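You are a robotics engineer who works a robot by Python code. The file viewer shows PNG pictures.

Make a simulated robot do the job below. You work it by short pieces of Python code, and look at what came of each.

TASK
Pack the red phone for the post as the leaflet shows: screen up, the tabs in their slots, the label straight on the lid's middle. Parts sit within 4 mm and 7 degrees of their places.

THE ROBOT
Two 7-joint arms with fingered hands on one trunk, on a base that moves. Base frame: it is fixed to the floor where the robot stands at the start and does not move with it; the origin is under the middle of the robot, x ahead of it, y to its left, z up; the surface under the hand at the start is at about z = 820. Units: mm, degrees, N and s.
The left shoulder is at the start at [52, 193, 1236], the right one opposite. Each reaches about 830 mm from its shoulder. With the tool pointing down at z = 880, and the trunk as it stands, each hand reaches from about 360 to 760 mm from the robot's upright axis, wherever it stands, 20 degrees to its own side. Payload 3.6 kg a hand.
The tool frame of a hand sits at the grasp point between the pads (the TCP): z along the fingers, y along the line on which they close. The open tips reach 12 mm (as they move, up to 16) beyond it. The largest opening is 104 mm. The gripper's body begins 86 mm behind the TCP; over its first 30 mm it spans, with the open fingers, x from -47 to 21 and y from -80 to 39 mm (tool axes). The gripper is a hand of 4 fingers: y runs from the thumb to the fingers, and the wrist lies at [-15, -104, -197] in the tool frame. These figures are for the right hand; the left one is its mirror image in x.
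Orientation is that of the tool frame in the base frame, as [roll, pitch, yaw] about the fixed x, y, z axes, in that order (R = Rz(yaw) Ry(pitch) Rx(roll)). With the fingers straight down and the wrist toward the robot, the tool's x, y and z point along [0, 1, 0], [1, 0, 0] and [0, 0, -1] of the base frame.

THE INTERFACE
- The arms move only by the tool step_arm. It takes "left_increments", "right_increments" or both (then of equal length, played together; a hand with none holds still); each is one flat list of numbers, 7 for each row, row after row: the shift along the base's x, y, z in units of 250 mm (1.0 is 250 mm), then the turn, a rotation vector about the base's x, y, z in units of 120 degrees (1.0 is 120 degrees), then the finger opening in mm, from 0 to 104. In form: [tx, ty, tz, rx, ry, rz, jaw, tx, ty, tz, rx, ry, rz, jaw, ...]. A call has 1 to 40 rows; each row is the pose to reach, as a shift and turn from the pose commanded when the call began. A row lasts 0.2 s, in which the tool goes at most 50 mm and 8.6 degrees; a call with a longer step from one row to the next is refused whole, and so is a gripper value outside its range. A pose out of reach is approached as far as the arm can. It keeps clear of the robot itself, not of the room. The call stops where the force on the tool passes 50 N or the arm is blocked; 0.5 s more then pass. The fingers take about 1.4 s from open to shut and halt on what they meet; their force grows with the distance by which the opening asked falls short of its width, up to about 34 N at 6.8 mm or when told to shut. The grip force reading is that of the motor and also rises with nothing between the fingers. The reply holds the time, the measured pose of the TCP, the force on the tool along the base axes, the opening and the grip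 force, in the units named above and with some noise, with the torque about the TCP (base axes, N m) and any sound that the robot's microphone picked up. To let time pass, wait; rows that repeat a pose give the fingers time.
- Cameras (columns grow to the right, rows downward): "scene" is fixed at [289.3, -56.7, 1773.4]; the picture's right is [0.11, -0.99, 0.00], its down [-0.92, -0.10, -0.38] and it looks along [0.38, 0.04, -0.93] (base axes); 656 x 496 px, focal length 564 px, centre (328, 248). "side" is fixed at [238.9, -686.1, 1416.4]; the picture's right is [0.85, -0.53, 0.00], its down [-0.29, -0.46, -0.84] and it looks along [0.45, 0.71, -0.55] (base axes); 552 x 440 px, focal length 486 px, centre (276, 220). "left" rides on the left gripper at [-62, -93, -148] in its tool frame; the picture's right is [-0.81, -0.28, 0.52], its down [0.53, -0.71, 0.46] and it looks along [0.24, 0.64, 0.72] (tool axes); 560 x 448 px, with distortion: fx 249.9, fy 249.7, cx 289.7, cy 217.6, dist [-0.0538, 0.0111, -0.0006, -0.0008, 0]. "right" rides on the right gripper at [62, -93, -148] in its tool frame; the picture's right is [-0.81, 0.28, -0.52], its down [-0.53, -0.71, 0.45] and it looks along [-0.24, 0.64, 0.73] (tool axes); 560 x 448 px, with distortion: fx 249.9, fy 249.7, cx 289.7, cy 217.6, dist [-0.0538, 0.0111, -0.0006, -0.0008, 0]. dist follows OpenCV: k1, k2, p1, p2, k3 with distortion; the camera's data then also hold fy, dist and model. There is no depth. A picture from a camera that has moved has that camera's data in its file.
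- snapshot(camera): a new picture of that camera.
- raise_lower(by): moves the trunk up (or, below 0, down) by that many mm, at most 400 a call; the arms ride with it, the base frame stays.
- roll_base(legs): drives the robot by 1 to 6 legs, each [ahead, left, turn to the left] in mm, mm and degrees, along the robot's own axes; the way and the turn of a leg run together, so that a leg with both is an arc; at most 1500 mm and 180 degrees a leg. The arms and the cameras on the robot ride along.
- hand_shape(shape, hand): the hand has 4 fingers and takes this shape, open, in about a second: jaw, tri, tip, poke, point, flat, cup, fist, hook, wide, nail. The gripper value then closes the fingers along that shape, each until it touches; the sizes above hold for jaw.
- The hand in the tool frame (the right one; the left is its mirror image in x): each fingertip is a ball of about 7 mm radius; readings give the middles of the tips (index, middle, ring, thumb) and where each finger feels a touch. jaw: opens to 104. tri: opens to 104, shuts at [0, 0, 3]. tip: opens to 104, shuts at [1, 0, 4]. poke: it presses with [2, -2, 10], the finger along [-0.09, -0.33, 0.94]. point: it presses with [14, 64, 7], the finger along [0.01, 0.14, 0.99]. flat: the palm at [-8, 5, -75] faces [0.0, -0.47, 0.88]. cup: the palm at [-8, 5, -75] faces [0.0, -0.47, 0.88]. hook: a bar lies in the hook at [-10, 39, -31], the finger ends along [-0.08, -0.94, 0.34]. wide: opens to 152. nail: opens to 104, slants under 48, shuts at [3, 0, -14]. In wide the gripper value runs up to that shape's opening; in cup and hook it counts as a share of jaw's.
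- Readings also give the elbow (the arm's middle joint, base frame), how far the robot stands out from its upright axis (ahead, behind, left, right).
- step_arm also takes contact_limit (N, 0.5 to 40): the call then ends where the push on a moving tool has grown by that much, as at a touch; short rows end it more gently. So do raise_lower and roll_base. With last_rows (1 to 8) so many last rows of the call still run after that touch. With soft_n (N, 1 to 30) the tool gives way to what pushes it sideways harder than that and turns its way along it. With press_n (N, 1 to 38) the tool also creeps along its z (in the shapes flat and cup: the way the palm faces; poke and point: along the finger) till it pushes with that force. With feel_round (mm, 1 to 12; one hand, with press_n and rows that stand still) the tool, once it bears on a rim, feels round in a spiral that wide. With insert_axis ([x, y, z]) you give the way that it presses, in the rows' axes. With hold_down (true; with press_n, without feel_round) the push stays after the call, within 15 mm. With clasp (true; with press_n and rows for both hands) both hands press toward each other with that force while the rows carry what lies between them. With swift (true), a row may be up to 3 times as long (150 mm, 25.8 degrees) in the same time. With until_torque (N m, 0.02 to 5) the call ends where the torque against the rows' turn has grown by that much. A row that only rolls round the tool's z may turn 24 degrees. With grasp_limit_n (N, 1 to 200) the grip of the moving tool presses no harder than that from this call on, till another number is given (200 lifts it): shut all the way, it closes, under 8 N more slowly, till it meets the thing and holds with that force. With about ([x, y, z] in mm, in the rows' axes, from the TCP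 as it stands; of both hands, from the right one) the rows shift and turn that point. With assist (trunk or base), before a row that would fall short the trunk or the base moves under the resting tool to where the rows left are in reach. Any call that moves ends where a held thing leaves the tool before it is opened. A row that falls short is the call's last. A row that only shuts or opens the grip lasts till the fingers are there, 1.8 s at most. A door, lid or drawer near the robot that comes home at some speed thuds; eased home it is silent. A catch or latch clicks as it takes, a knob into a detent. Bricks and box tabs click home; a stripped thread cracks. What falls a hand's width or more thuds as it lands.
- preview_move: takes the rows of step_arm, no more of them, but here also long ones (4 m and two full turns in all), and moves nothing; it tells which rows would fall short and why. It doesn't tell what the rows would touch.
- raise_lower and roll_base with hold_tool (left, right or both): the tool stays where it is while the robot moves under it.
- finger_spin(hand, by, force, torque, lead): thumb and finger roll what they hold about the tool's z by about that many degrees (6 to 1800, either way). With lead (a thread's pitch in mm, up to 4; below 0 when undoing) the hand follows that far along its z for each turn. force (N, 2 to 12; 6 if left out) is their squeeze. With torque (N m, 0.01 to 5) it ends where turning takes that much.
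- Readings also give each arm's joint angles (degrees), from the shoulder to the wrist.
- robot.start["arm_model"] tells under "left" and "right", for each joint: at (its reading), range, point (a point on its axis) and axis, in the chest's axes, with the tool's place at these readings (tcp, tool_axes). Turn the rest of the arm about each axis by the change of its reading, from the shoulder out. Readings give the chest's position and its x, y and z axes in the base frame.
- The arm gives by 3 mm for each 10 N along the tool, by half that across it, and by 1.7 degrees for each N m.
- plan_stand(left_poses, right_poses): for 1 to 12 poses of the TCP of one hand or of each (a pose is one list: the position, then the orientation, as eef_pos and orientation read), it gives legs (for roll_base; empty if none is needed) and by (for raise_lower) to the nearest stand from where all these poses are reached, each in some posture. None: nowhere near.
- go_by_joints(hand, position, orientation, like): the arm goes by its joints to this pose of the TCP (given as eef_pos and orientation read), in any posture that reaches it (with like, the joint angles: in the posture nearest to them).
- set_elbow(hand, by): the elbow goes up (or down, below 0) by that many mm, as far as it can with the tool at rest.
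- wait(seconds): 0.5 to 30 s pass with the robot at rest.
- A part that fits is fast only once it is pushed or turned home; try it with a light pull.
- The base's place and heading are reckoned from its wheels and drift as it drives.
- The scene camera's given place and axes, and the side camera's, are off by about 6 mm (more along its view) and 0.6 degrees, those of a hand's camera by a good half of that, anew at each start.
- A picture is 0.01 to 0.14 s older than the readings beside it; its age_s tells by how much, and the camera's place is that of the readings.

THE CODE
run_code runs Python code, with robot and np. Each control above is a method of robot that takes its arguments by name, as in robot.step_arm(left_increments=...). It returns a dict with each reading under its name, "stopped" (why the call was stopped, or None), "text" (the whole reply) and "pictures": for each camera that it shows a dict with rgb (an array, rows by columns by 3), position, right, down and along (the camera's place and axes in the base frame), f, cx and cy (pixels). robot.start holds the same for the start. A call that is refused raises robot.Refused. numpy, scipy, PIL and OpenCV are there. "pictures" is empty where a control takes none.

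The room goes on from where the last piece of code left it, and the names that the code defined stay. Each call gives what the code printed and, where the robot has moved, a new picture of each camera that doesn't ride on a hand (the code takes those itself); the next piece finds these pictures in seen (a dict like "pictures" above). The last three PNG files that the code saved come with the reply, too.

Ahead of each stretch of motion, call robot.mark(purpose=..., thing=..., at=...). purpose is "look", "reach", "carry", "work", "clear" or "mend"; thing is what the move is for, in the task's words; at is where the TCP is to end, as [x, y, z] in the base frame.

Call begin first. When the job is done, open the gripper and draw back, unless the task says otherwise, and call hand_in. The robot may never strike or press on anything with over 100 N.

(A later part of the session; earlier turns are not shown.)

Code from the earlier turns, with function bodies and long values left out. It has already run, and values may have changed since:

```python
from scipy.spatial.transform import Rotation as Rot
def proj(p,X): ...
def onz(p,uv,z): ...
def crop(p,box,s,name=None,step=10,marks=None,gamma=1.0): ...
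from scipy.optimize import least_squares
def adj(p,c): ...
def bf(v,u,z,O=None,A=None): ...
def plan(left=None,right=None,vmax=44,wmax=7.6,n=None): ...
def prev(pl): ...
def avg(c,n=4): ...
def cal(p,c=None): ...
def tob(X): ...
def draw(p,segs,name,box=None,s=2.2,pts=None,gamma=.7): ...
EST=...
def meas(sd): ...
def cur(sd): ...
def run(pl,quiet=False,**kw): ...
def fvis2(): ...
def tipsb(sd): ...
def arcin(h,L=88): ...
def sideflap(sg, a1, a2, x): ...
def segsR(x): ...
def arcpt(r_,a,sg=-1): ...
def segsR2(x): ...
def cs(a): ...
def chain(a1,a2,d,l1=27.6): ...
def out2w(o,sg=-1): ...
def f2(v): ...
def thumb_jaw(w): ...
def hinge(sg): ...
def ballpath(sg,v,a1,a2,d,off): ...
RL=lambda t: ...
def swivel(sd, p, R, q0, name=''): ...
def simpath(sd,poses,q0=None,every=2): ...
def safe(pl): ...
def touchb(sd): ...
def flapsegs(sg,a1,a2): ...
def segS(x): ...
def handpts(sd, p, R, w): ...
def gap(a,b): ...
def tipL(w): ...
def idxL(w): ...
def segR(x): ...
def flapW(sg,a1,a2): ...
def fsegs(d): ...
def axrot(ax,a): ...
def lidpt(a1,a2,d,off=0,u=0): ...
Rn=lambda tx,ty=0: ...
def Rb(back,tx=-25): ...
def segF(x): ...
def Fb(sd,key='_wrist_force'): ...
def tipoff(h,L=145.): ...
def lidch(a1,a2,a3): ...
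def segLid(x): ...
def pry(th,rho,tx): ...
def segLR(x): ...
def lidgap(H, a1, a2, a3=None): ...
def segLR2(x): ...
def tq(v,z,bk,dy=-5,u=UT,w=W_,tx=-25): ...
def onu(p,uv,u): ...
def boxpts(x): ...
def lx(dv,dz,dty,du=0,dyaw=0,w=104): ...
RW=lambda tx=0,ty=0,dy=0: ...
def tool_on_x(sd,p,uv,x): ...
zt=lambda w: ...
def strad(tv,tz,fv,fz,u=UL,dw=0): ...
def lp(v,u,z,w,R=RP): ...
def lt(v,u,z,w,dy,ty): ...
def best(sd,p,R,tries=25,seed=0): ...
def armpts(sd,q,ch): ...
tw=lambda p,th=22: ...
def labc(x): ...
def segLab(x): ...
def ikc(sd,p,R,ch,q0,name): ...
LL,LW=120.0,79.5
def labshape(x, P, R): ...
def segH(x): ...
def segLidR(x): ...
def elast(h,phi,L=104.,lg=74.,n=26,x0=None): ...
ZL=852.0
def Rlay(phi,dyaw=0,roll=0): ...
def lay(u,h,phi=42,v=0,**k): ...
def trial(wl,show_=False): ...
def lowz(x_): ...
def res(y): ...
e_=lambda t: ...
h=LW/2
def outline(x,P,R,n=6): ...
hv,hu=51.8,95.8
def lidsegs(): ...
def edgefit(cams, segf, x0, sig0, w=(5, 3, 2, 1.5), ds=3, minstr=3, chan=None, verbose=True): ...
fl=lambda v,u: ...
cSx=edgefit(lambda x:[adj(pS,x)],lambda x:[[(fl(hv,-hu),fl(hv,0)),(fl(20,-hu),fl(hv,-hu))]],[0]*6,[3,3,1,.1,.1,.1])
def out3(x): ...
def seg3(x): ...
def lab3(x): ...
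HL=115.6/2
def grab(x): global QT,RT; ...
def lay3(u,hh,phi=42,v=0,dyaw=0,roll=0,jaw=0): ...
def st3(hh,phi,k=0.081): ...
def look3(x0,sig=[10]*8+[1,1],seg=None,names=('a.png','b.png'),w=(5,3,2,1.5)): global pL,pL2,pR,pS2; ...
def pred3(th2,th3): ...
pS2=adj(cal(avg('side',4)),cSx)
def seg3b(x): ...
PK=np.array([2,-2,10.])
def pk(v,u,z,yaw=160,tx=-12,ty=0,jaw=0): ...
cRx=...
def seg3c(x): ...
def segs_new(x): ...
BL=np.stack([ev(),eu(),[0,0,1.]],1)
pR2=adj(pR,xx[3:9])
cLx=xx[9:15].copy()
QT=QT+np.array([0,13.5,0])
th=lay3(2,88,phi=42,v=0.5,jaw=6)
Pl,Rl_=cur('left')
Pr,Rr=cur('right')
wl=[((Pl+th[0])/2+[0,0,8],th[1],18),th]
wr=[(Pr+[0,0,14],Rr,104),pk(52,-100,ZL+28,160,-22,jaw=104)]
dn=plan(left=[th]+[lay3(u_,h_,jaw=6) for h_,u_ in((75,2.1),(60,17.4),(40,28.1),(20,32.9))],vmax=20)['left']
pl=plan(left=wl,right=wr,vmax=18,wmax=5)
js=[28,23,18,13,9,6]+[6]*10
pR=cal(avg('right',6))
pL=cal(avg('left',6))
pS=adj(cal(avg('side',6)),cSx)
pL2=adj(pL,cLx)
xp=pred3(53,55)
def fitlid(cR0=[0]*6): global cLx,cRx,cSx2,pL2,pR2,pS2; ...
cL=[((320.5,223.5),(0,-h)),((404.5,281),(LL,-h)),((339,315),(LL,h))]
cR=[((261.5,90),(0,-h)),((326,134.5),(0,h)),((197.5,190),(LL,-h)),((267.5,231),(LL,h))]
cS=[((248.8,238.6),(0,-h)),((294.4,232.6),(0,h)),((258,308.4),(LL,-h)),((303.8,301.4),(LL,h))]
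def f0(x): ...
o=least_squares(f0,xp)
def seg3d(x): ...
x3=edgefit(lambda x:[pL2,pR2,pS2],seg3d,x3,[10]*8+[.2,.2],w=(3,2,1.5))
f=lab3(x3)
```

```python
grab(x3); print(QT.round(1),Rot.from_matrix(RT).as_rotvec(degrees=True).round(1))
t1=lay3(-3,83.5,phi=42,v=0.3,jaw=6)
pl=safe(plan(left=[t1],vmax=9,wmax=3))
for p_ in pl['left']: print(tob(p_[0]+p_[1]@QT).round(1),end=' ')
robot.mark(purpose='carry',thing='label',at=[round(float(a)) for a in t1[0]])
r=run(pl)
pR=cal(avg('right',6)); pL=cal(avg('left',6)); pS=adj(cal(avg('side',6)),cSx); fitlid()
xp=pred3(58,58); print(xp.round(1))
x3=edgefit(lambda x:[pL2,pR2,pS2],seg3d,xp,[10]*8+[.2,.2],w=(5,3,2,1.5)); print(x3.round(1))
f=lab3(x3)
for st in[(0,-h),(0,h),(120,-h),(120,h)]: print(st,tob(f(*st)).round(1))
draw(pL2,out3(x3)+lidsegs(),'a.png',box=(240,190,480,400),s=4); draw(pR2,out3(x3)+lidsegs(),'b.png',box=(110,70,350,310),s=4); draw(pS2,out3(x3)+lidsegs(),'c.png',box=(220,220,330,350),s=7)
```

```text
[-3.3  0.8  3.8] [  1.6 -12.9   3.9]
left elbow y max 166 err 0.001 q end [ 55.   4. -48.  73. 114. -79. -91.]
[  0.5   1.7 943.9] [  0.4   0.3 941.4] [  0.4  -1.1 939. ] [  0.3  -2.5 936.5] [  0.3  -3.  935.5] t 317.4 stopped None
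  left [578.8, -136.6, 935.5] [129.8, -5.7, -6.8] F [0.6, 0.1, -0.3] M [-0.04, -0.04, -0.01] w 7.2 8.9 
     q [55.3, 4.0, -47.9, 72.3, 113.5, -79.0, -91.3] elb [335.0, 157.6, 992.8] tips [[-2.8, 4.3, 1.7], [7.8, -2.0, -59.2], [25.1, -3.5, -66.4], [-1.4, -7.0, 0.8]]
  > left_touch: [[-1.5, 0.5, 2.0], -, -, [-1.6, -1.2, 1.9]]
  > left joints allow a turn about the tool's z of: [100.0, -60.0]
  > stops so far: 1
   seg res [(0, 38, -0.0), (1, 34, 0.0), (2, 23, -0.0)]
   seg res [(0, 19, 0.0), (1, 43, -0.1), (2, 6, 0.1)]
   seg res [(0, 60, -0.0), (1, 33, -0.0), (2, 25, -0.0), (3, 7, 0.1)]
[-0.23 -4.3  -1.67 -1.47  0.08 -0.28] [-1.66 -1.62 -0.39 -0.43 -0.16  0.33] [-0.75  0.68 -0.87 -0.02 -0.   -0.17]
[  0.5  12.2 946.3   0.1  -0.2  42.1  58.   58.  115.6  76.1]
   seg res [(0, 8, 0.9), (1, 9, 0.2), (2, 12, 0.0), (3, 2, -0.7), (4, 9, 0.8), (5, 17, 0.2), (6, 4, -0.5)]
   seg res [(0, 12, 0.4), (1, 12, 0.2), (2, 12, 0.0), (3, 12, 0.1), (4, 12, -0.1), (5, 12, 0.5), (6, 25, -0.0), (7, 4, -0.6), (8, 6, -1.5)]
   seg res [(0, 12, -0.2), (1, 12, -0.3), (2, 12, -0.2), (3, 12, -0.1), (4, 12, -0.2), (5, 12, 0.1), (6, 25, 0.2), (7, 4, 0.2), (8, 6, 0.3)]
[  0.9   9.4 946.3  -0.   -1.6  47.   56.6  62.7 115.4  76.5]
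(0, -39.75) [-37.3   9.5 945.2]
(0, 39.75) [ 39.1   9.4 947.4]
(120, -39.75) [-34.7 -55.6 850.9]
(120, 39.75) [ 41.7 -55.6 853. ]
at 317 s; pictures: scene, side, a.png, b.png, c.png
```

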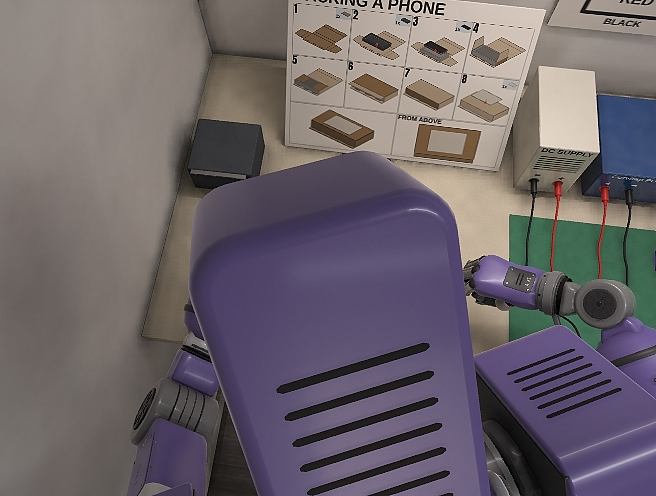

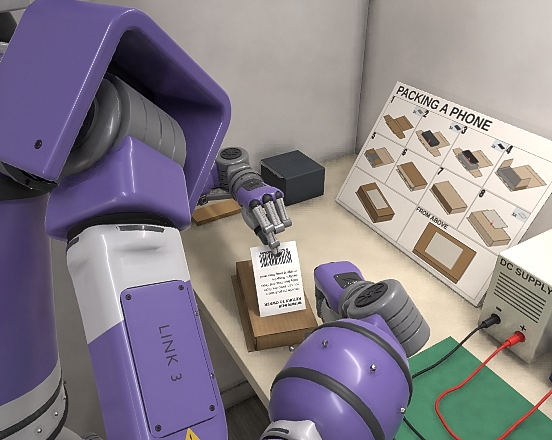

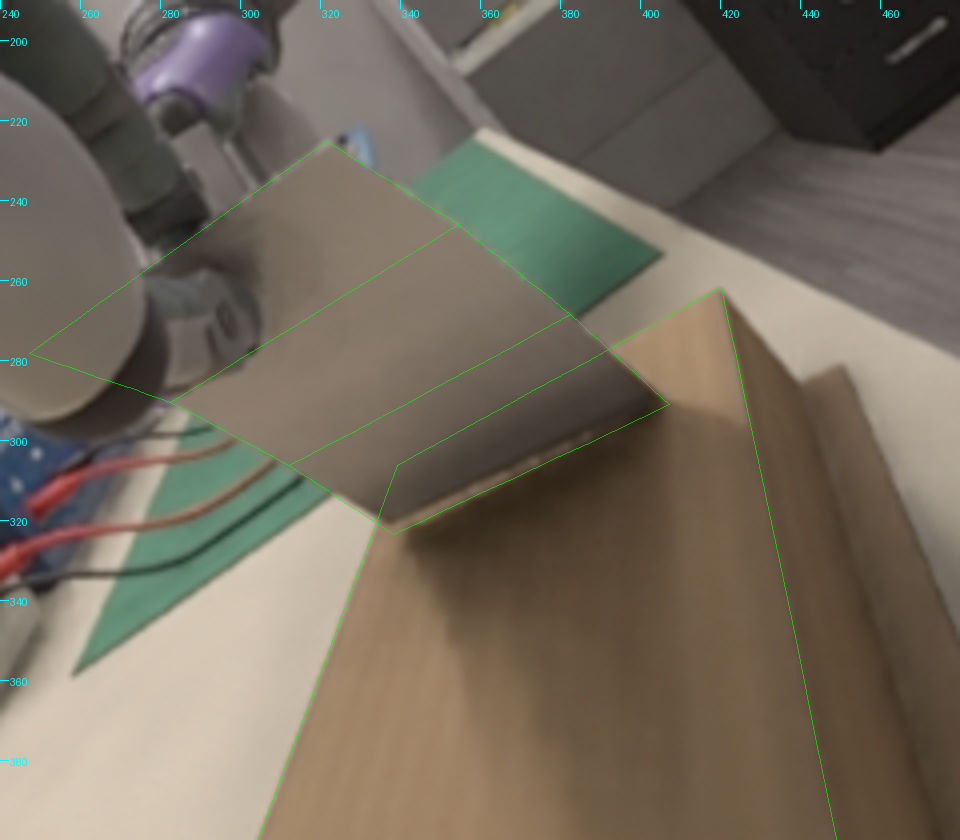

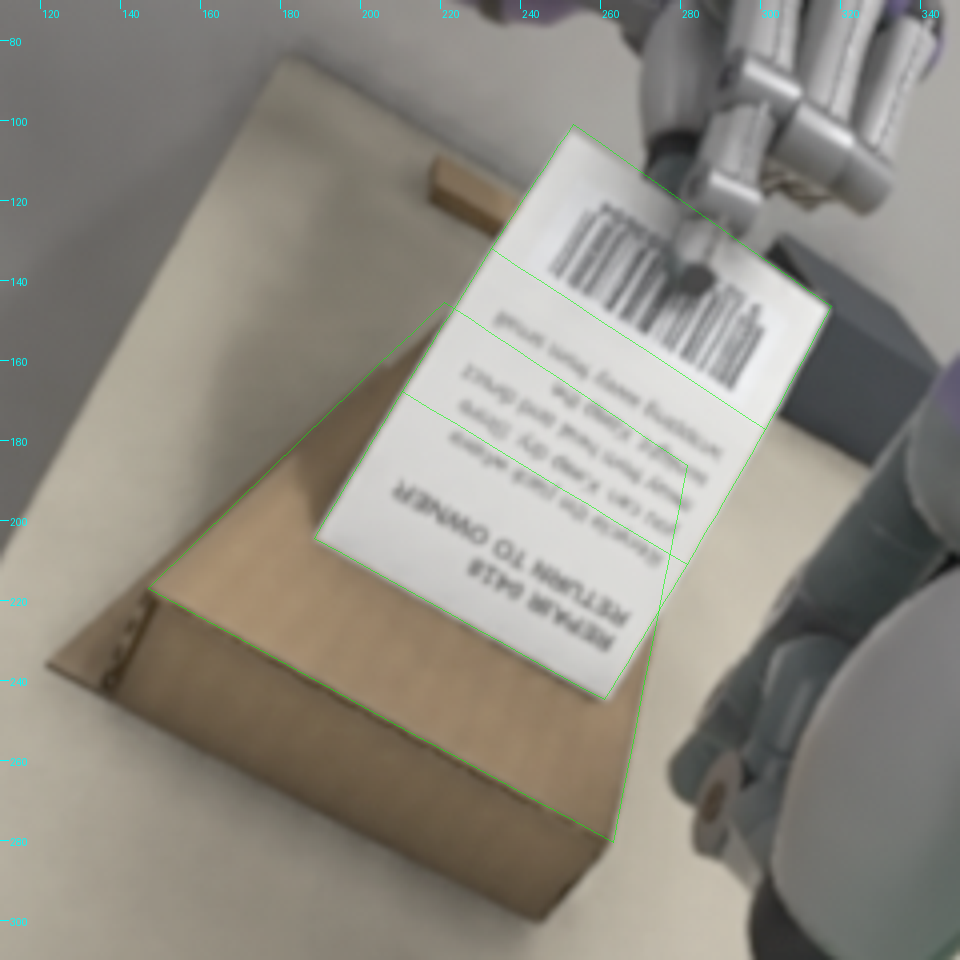

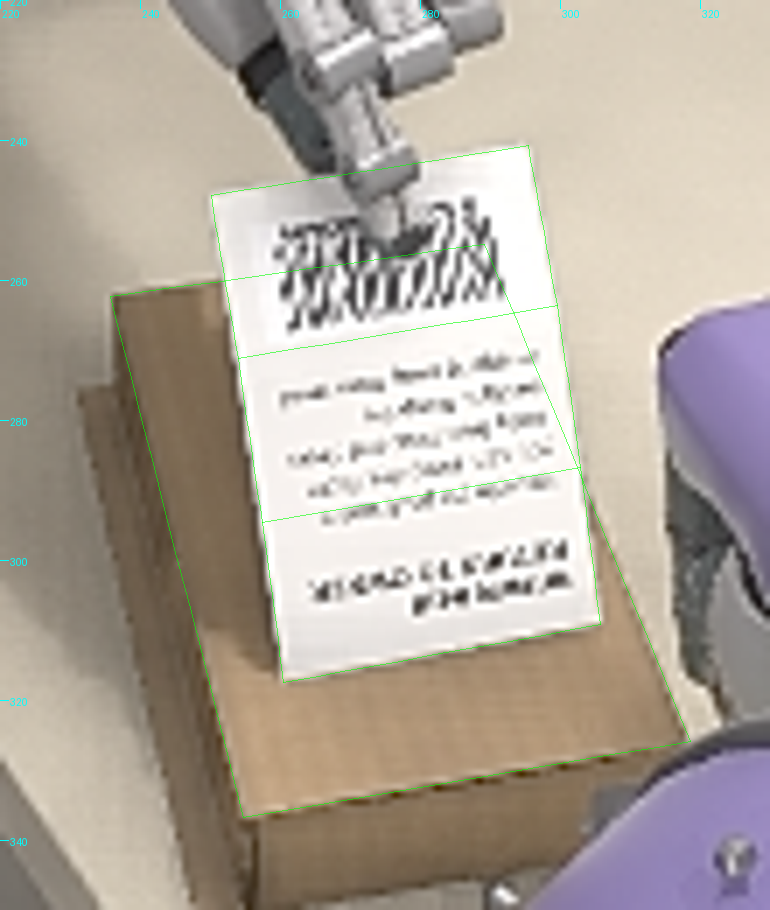

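```python
def seg3e(x):
    s=seg3d(x); f=lab3(x); s[0]=s[0][:5]+s[0][6:]; return s
cL=[((407,288.5),(LL,-h)),((337,321),(LL,h))]
crop(pL,(325,255,430,335),9,'a.png',step=10,gamma=.6)
x3b=edgefit(lambda x:[pL2,pR2,pS2],seg3e,x3,[10]*8+[.2,.2],w=(3,2,1.5)); print(x3b.round(1))
f=lab3(x3b)
for st in[(0,-h),(0,h),(120,-h),(120,h)]: print(st,tob(f(*st)).round(1))
for nm,p_,uvs in(('R',pR2,((188.5,204.5),(261,244.5))),('R0',pR,((188.5,204.5),(261,244.5))),('S',pS2,((260.2,317.1),(305.7,309.1))),('L',pL2,((407,288.5),(337,321)))):
    for uv in uvs: print(nm,[tob(onz(p_,uv,z)).round(1) for z in(852,854,856)])
crop(pR,(135,165,290,305),6.4,'b.png',step=10,gamma=1.0); crop(pS,(245,290,325,350),12,'c.png',step=10)
```

```text
seg res [(0, 8, 0.8), (1, 9, 0.6), (2, 12, -0.2), (3, 2, -0.4), (4, 9, 0.2), (5, 4, -0.6)]
   seg res [(0, 12, 0.4), (1, 12, 0.2), (2, 12, 0.0), (3, 12, 0.1), (4, 12, -0.1), (5, 12, 0.3), (6, 25, -0.1), (7, 4, -0.6), (8, 6, -1.5)]
   seg res [(0, 12, -0.2), (1, 12, -0.3), (2, 12, -0.2), (3, 12, -0.1), (4, 12, -0.2), (5, 12, -0.1), (6, 25, 0.3), (7, 4, 0.2), (8, 6, 0.2)]
[  0.9   9.5 946.3  -0.1  -1.7  46.8  57.6  59.6 115.1  76.5]
(0, -39.75) [-37.4   9.5 945.2]
(0, 39.75) [ 39.1   9.4 947.5]
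(120, -39.75) [-34.6 -56.7 851.8]
(120, 39.75) [ 41.8 -56.8 854.1]
R [array([-34.6, -57.1, 852. ]), array([-34.3, -59.7, 854. ]), array([-34.1, -62.3, 856. ])]
R [array([ 41.8, -53.8, 852. ]), array([ 41.1, -56.5, 854. ]), array([ 40.3, -59.1, 856. ])]
R0 [array([-35.4, -54.1, 852. ]), array([-35. , -56.8, 854. ]), array([-34.7, -59.6, 856. ])]
R0 [array([ 41.2, -50.3, 852. ]), array([ 40.5, -53.1, 854. ]), array([ 39.8, -55.9, 856. ])]
S [array([-35.3, -55.7, 852. ]), array([-35.6, -57.7, 854. ]), array([-36. , -59.8, 856. ])]
S [array([ 42.1, -54.3, 852. ]), array([ 41.4, -56.3, 854. ]), array([ 40.8, -58.3, 856. ])]
L [array([-35.2, -58. , 852. ]), array([-36.5, -53.8, 854. ]), array([-37.7, -49.5, 856. ])]
L [array([ 46.7, -64.4, 852. ]), array([ 43.9, -60. , 854. ]), array([ 41. , -55.6, 856. ])]
at 317 s; pictures: a.png, b.png, c.png
```

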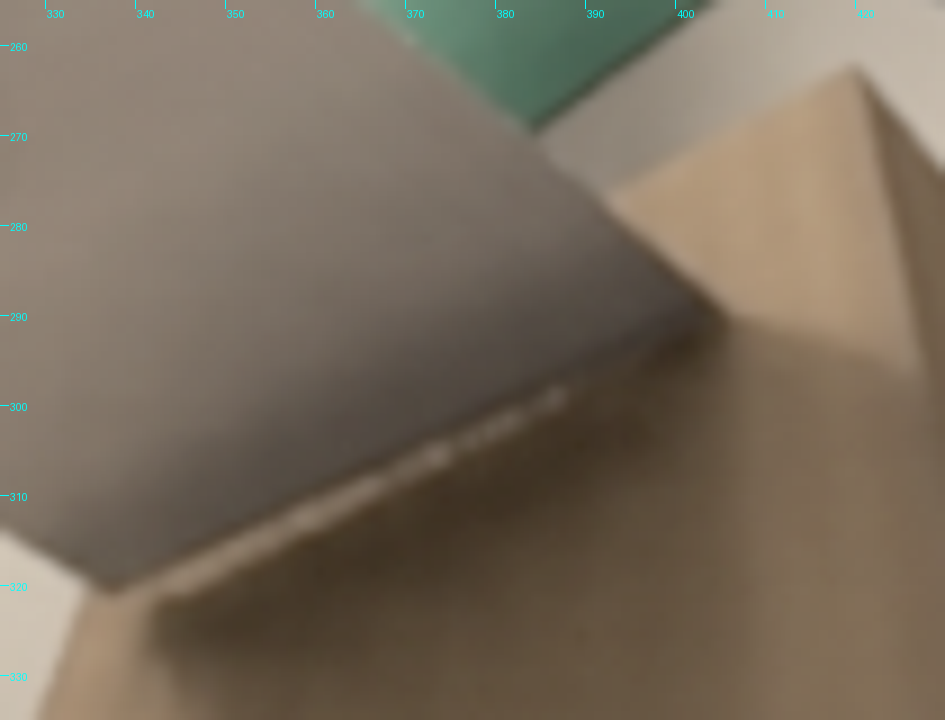

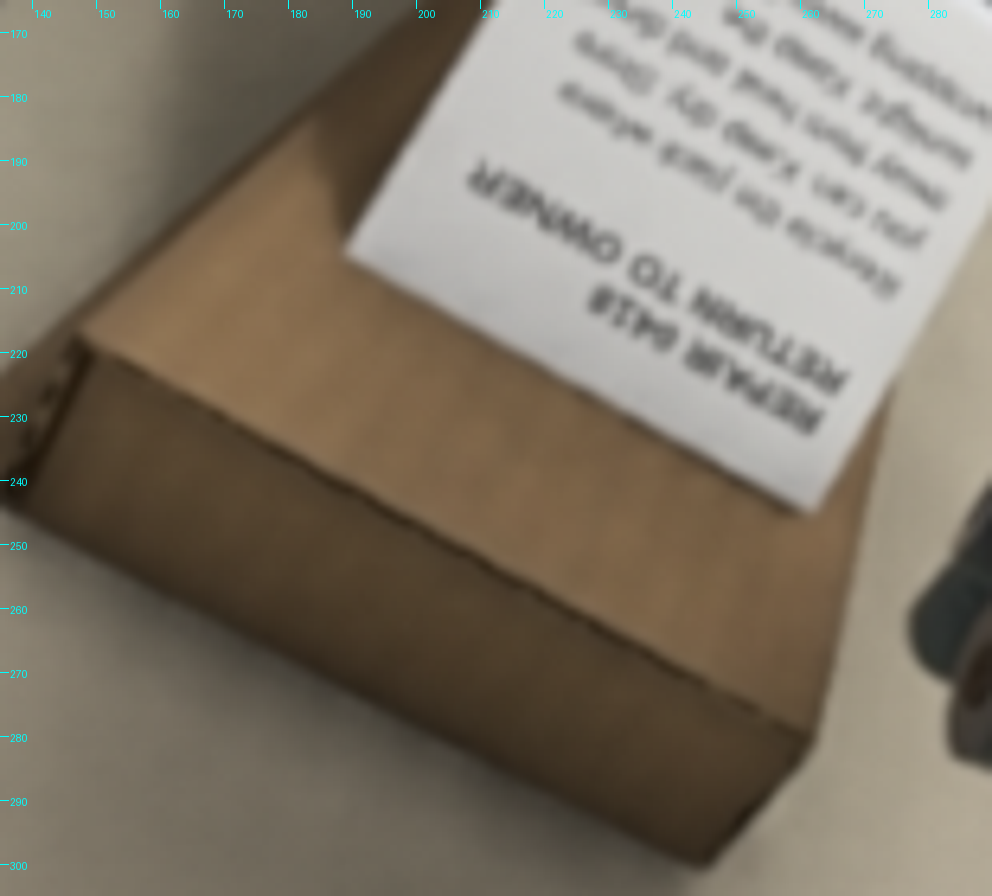

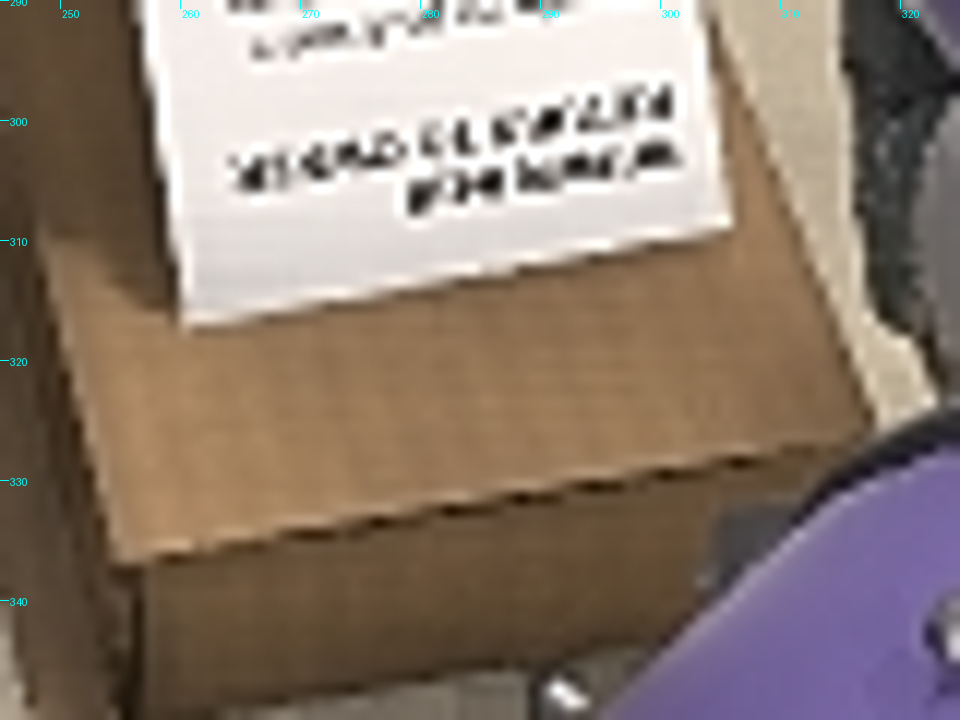

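```python
x3=x3b.copy(); x3[4]=-1.8; x3[0]=0.5
grab(x3); f=lab3(x3); Qb=tob(f(20,0)); Fe=tob(f(120,0)); print(Qb.round(1),Fe.round(1))
t1=lay3(Qb[1]-57.8-Fe[1],Qb[2]-Fe[2]+2.6,phi=x3[5],v=0.3,jaw=6)
pl=safe(plan(left=[t1],n=2))
robot.mark(purpose='carry',thing='label',at=[round(float(a)) for a in t1[0]])
r=run(pl)
pR=cal(avg('right',6)); pL=cal(avg('left',6)); pS=adj(cal(avg('side',6)),cSx); fitlid()
xp=pred3(58,59.5); print(xp.round(1))
x3=edgefit(lambda x:[pL2,pR2,pS2],seg3e,xp,[10]*8+[.2,.2],w=(5,3,2,1.5)); print(x3.round(1))
f=lab3(x3)
for st in[(0,-h),(0,h),(120,-h),(120,h)]: print(st,tob(f(*st)).round(1))
crop(pL,(325,255,430,335),9,'a.png',step=10,gamma=.6); draw(pR2,out3(x3)+lidsegs(),'b.png',box=(110,70,350,310),s=4); draw(pS2,out3(x3)+lidsegs(),'c.png',box=(220,220,330,350),s=7)
```

```text
[  0.9  -3.7 932.4] [  3.3 -56.8 852.9]
left elbow y max 155 err 0.0 q end [ 55.   4. -48.  73. 113. -79. -89.]
t 318.2 stopped None
  left [578.8, -137.3, 936.6] [130.1, -3.7, -6.9] F [-0.3, 0.1, -0.4] M [0.02, 0.03, -0.01] w 7.0 7.2 
     q [55.6, 4.0, -48.2, 72.2, 113.5, -78.9, -89.2] elb [336.7, 156.7, 994.2] tips [[-2.3, 5.4, 2.7], [7.6, -2.8, -55.7], [25.1, -4.9, -63.8], [0.1, -7.6, 2.2]]
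  > left_touch: [[-1.0, -1.0, 2.3], -, -, [-1.3, -0.9, 2.0]]
  > left joints allow a turn about the tool's z of: [100.0, -230.0]
  > stops so far: 1
   seg res [(0, 38, -0.0), (1, 34, 0.0), (2, 25, -0.0)]
   seg res [(0, 19, 0.0), (1, 43, -0.1), (2, 6, 0.0)]
   seg res [(0, 60, -0.1), (1, 33, -0.0), (2, 28, -0.0), (3, 7, 0.1)]
[-0.2  -4.64 -1.51 -1.56  0.04 -0.33] [-0.59 -1.26 -0.56 -0.49 -0.23  0.25] [-0.74  0.88 -0.06 -0.02 -0.01 -0.18]
[  1.1   8.9 947.6  -0.2   0.2  46.7  58.   59.5 115.6  76.1]
   seg res [(0, 8, 0.4), (1, 9, 0.4), (2, 12, -0.2), (3, 2, -0.5), (4, 10, 0.1), (5, 4, -1.1)]
   seg res [(0, 12, 0.4), (1, 12, 0.3), (2, 12, -0.0), (3, 12, 0.1), (4, 12, -0.1), (5, 12, 0.5), (6, 25, -0.1), (7, 4, -0.6), (8, 5, -1.7)]
   seg res [(0, 12, -0.3), (1, 12, -0.4), (2, 12, -0.2), (3, 12, -0.1), (4, 12, -0.2), (5, 12, 0.0), (6, 25, 0.2), (7, 4, 0.2), (8, 6, 0.0)]
[  1.    9.4 946.3   0.1   0.7  45.9  59.8  60.5 115.3  76.4]
(0, -39.75) [-37.2   9.4 946.8]
(0, 39.75) [ 39.1   9.5 945.8]
(120, -39.75) [-38.4 -55.7 852.5]
(120, 39.75) [ 38.  -55.6 851.5]
at 318 s; pictures: scene, side, a.png, b.png, c.png
```

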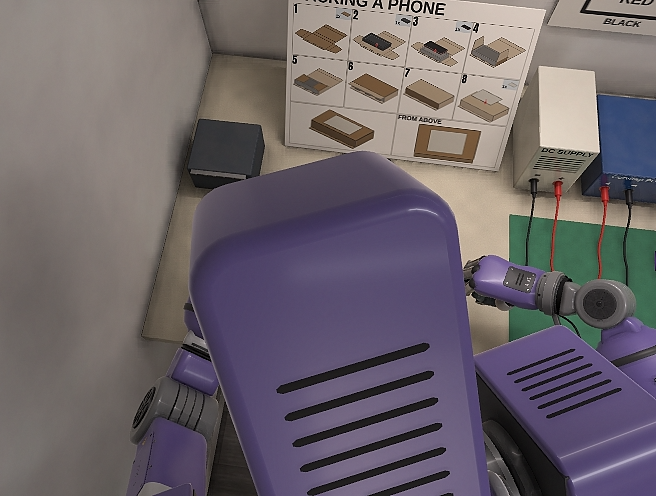

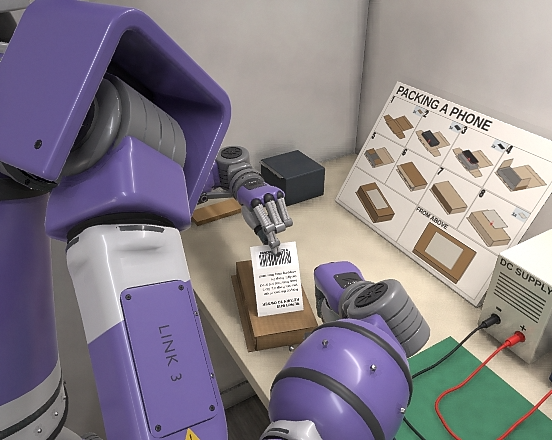

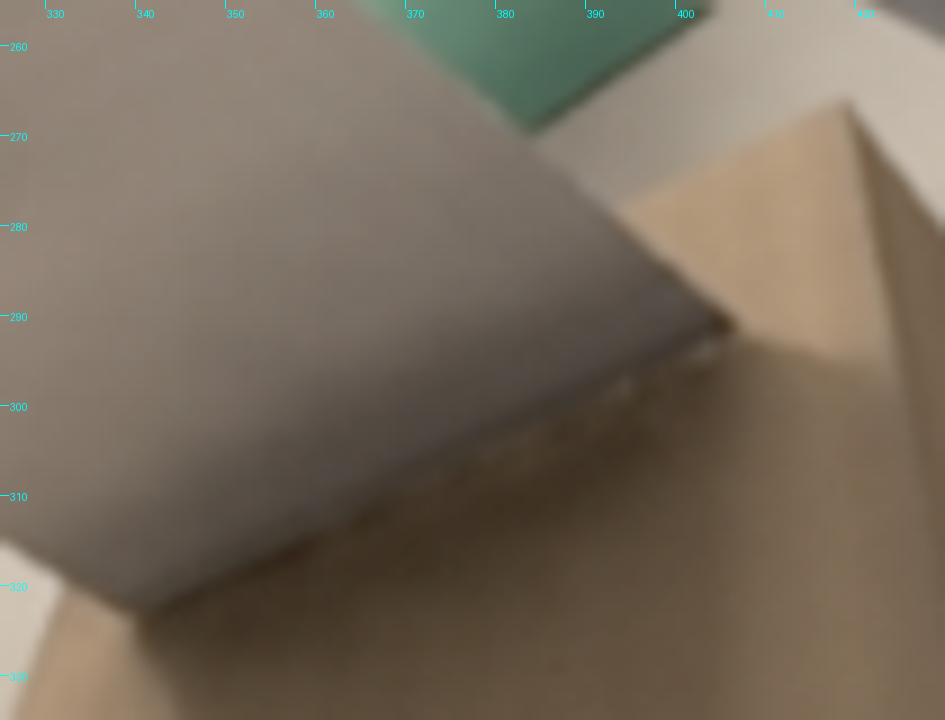

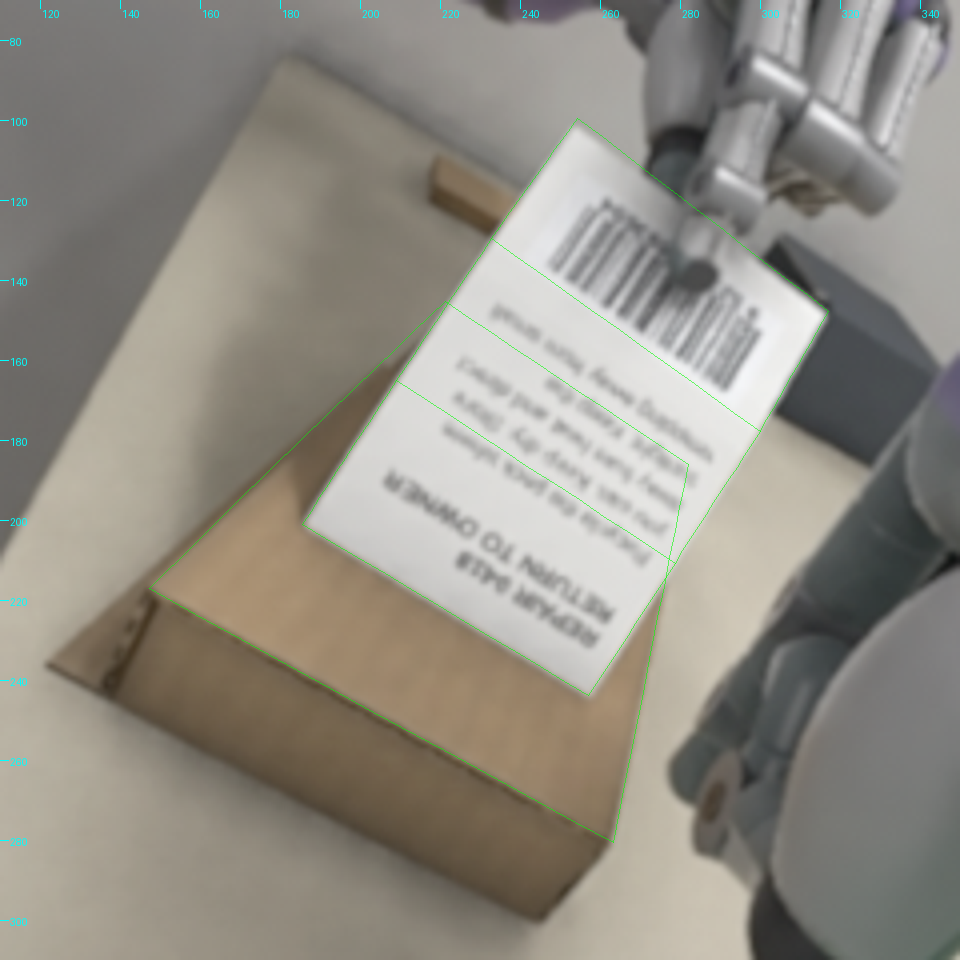

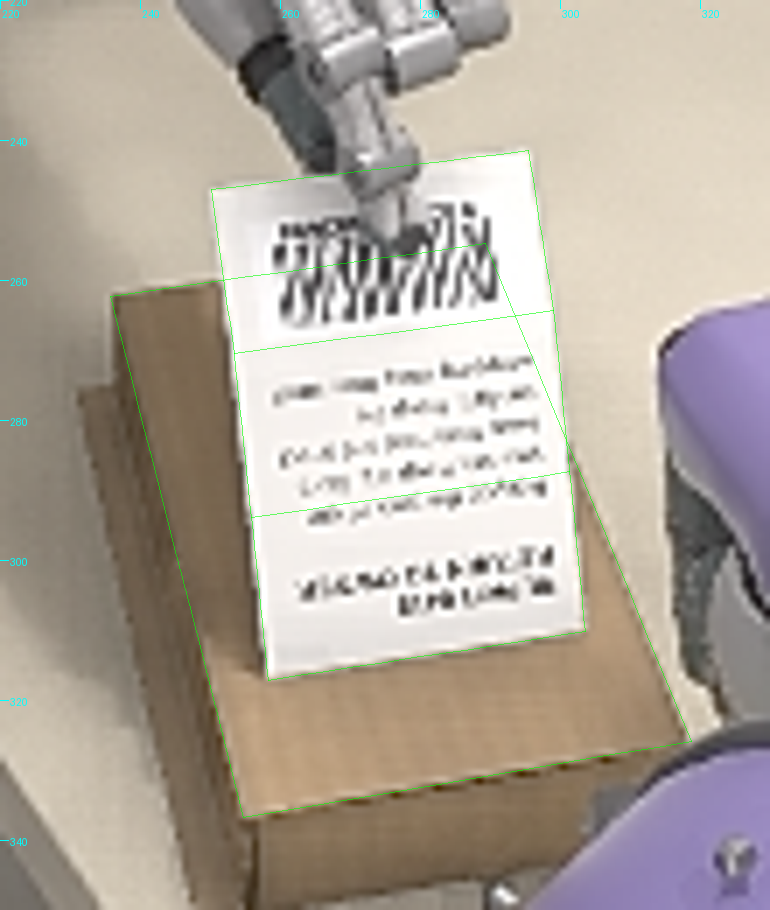

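```python
grab(x3); Qb=tob(lab3(x3)(20,0)); print(Qb.round(1),QT.round(1))
way=[]
for h_,ph in((77,45),(70,44.5),(60,44),(50,43.5),(40,43),(30,42.5),(20.5,42)):
    t_,X,z=st3(h_,ph); way.append(lay3(X-57.8-(0.6 if h_<65 else 0),h_,phi=ph,v=0.7,jaw=0)); print(h_,round(X-57.8,1))
pl=plan(left=way,vmax=7,wmax=2.5); pl['left']=[(p,R,0) for p,R,j in pl['left']]; safe(pl)
robot.mark(purpose='carry',thing='label',at=[round(float(a)) for a in way[-1][0]])
r=run(pl,contact_limit=4)
pL=cal(avg('left',5)); pR=cal(avg('right',6)); pS=adj(cal(avg('side',6)),cSx); pR2=adj(pR,cRx); pS2=adj(pS,cSx2)
xp=pred3(8,0); print(xp.round(1))
def seg3f(x):
    f=lab3(x); e=lambda t,a,b:(f(a,t),f(b,t))
    s=[e(-h,0,40),e(-h,40,80),e(-h,80,120),e(h,0,40),e(h,40,80),e(h,80,120),(f(120,-h),f(120,h)),(f(0,h-15),f(0,h)),(f(0,-h),f(0,-h+15))]
    return [s,s]
xr=edgefit(lambda x:[pR2,pS2],seg3f,xp,[3,3,3,2,2,4,10,10,.3,.3],w=(6,4,2,1.5)); print(xr.round(1))
f=lab3(xr)
for st in[(0,-h),(0,h),(40,0),(80,0),(120,-h),(120,h)]: print(st,tob(f(*st)).round(1))
crop(pL,(220,170,440,380),4.4,'a.png',step=20,gamma=.7); draw(pR2,out3(xr)+lidsegs(),'b.png',box=(110,100,330,310),s=4.4); draw(pS2,out3(xr)+lidsegs(),'c.png',box=(220,230,330,350),s=7)
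```

```text
[  0.8  -4.  932.5] [-3.6  0.   6.1]
77 -0.3
70 8.3
60 17.3
50 23.6
40 27.9
30 30.7
20.5 32.8
left elbow y max 153 err 0.001 q end [  58.    0.  -46.   48.  117.  -89. -107.]
t 321.6 stopped None
  left [589.8, -103.5, 876.7] [126.1, -3.8, -6.6] F [-0.5, -0.2, 0.5] M [-0.04, 0.01, -0.01] w 3.6 9.5 
     q [58.0, 0.4, -46.6, 48.5, 117.9, -88.6, -106.9] elb [354.6, 141.0, 999.0] tips [[-2.6, 3.4, 2.9], [8.2, -2.0, -58.0], [24.7, -3.4, -65.6], [0.4, -6.0, 2.2]]
  > left_touch: [[-1.0, -0.3, 3.5], -, -, [-0.3, -0.7, 2.3]]
  > left joints allow a turn about the tool's z of: [40.0, -70.0]
  > stops so far: 1
[  0.1  45.6 885.8   0.1  -0.2  42.    8.    0.  115.6  76.1]
   seg res [(0, 12, -0.0), (1, 12, 0.2), (2, 12, -0.1), (3, 12, 0.3), (4, 12, 0.2), (5, 12, 0.1), (6, 25, -0.0), (7, 4, -0.0), (8, 4, -0.2)]
   seg res [(0, 12, -0.2), (1, 12, -0.1), (2, 12, 0.1), (3, 12, -0.3), (4, 12, -0.2), (5, 12, -0.2), (6, 25, -0.0), (7, 4, 0.4), (8, 4, 0.2)]
[  1.9  50.4 881.   -1.2  -1.2  39.7   6.8   1.9 115.8  77.4]
(0, -39.75) [-36.8  51.3 880.2]
(0, 39.75) [ 40.5  49.6 881.8]
(40, 0) [  1.8  20.8 856.3]
(80, 0) [  1.  -17.5 851.8]
(120, -39.75) [-38.4 -55.3 849.8]
(120, 39.75) [ 38.9 -56.9 851.3]
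at 322 s; pictures: scene, side, a.png, b.png, c.png
```

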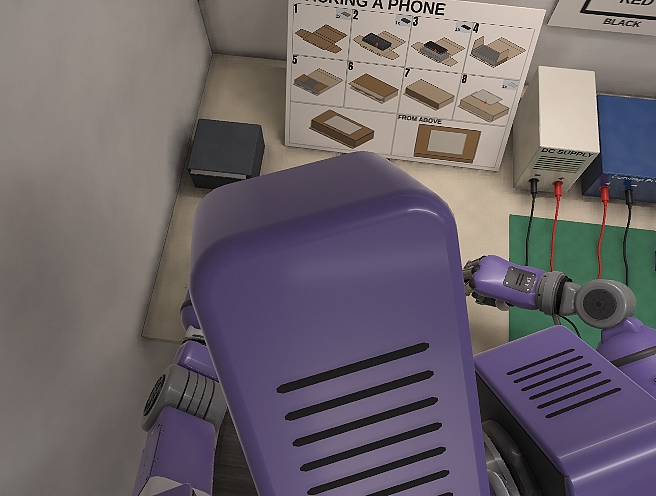

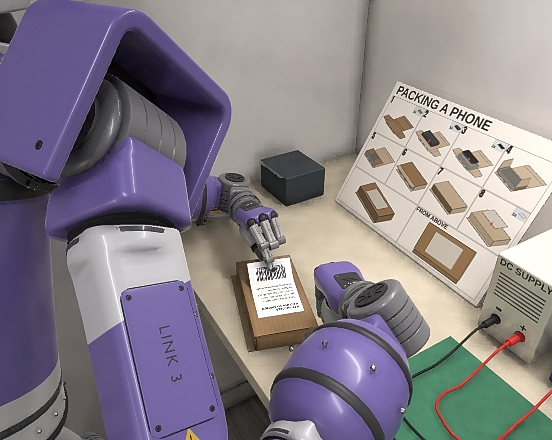

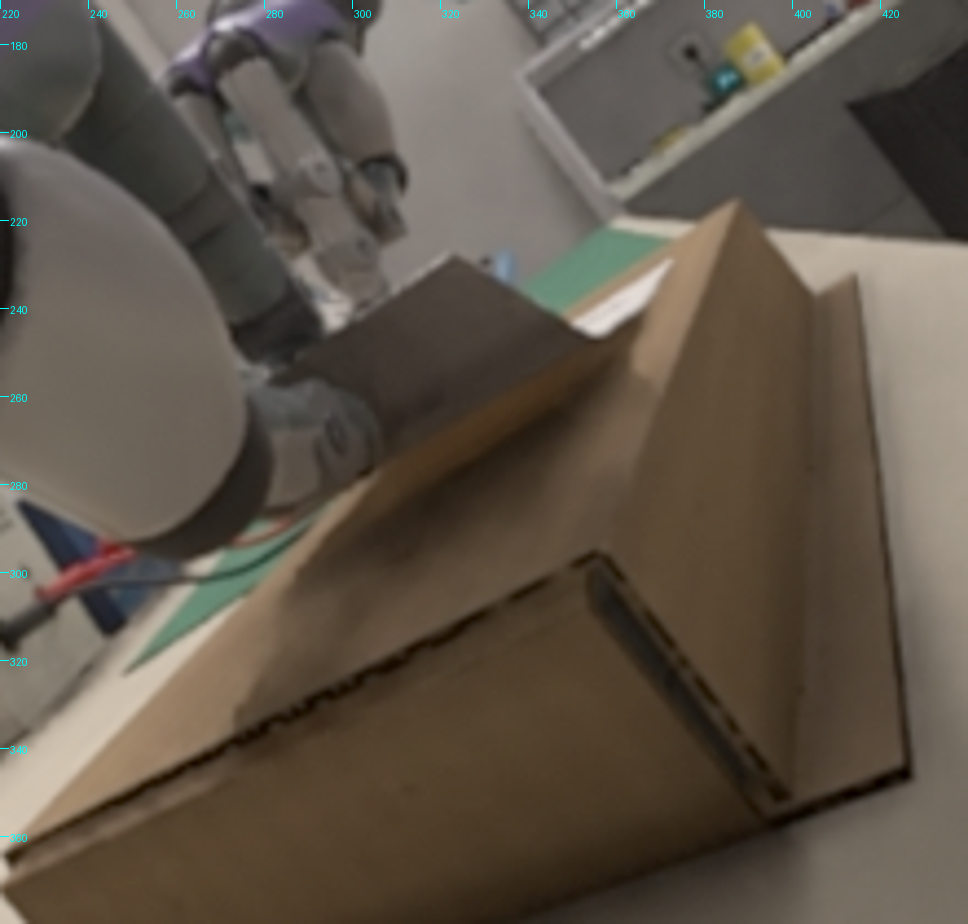

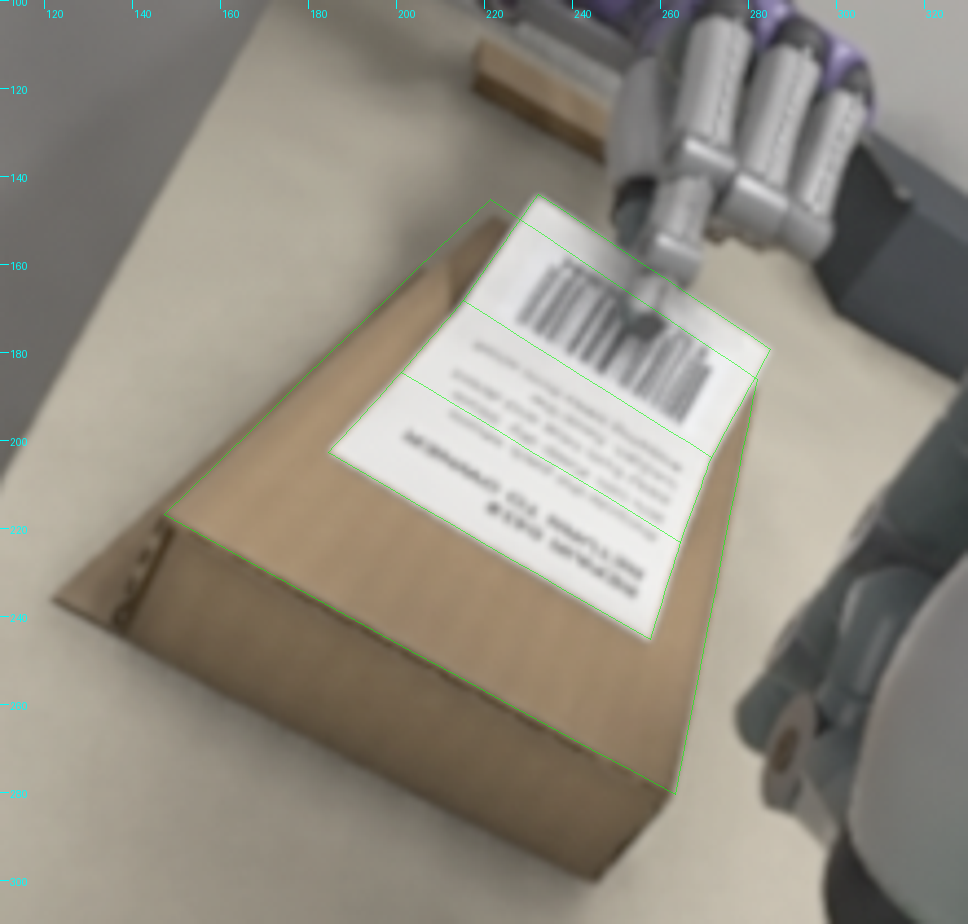

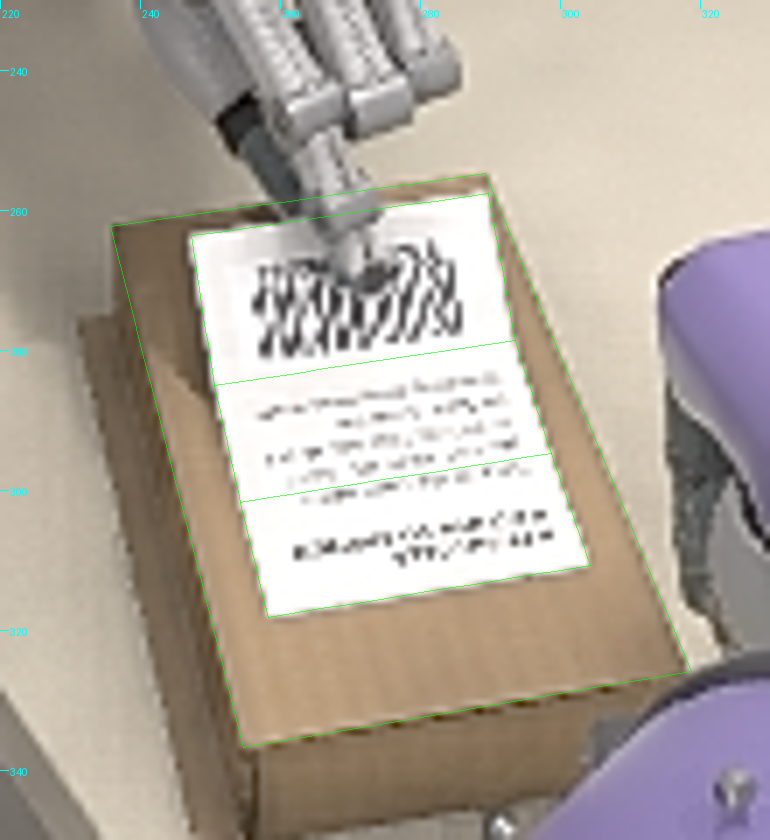

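```python
pS=adj(cal(avg('side',12)),cSx); pR=cal(avg('right',10))
def lidf(x):
    # x: dv,du,dz,yaw,tilt(v),tilt(u),hv,hu
    A=BL@Rot.from_euler('zyx',x[3:6],degrees=True).as_matrix(); O=bf(x[0],x[1],ZL+x[2])
    return lambda v,u,z=0: O+A@np.array([v,u,z])
def segJ(x):
    g=lidf(x); a,b=x[6],x[7]; cv,cu,ya,lw=x[8:12]; c,s=np.cos(np.radians(ya)),np.sin(np.radians(ya))
    L=lambda t,d:g(cv+c*t-s*d,cu+s*t+c*d,.5)
    lab=[(L(-lw,-HL),L(lw,-HL)),(L(-lw,-HL),L(-lw,-HL/3)),(L(lw,-HL),L(lw,-HL/3))]
    return [[(g(-a,-b),g(-a,b)),(g(-a,-b),g(a,-b)),(g(a,-b),g(a,b)),(g(-a,b),g(-28,b)),(g(25,b),g(a,b))]+lab,
            [(g(-a,-b),g(-a,b)),(g(-a,-b),g(a,-b)),(g(a,-b),g(a,60))]+lab]
x0=np.r_[0,0,0,0,0,0,hv,hu,0.5,0,-1.2,38.3,cSx2,[0]*6]
xj=edgefit(lambda x:[adj(pS,x[12:18]),adj(pR,x[18:24])],segJ,x0,[2,2,1,1,1.5,.5,1,1,5,5,3,.6]+[2,2,3,.05,.05,.2]+[1.5,1.5,1.5,.25,.25,.25],w=(3,2,1.5),minstr=2); print(xj.round(2))
sg=segJ(xj); draw(adj(pS,xj[12:18]),sg[0],'c.png',box=(225,240,330,360),s=8); draw(adj(pR,xj[18:24]),sg[1]+[(lidf(xj)(-xj[6],xj[7]),lidf(xj)(xj[6],xj[7]))],'b.png',box=(110,120,300,310),s=5); crop(pR,(110,120,300,310),5,'a.png',step=20)
```

```text
seg res [(0, 61, -0.1), (1, 33, -0.0), (2, 59, -0.1), (3, 2, -0.2), (4, 8, -0.1), (5, 25, 0.0), (6, 12, 0.5), (7, 12, 0.1)]
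   seg res [(0, 61, 0.1), (1, 34, -0.0), (2, 51, 0.0), (3, 25, -0.0), (4, 12, -0.2), (5, 12, -0.1)]
[-0.87 -1.66 -0.03 -0.51 -0.58 -1.23 51.89 94.47  1.11  1.77 -0.17 38.23
 -1.78 -0.37 -2.33 -0.   -0.01 -0.09  0.45  0.71  1.63  0.05 -0.18 -0.06]
at 322 s; pictures: c.png, b.png, a.png
```

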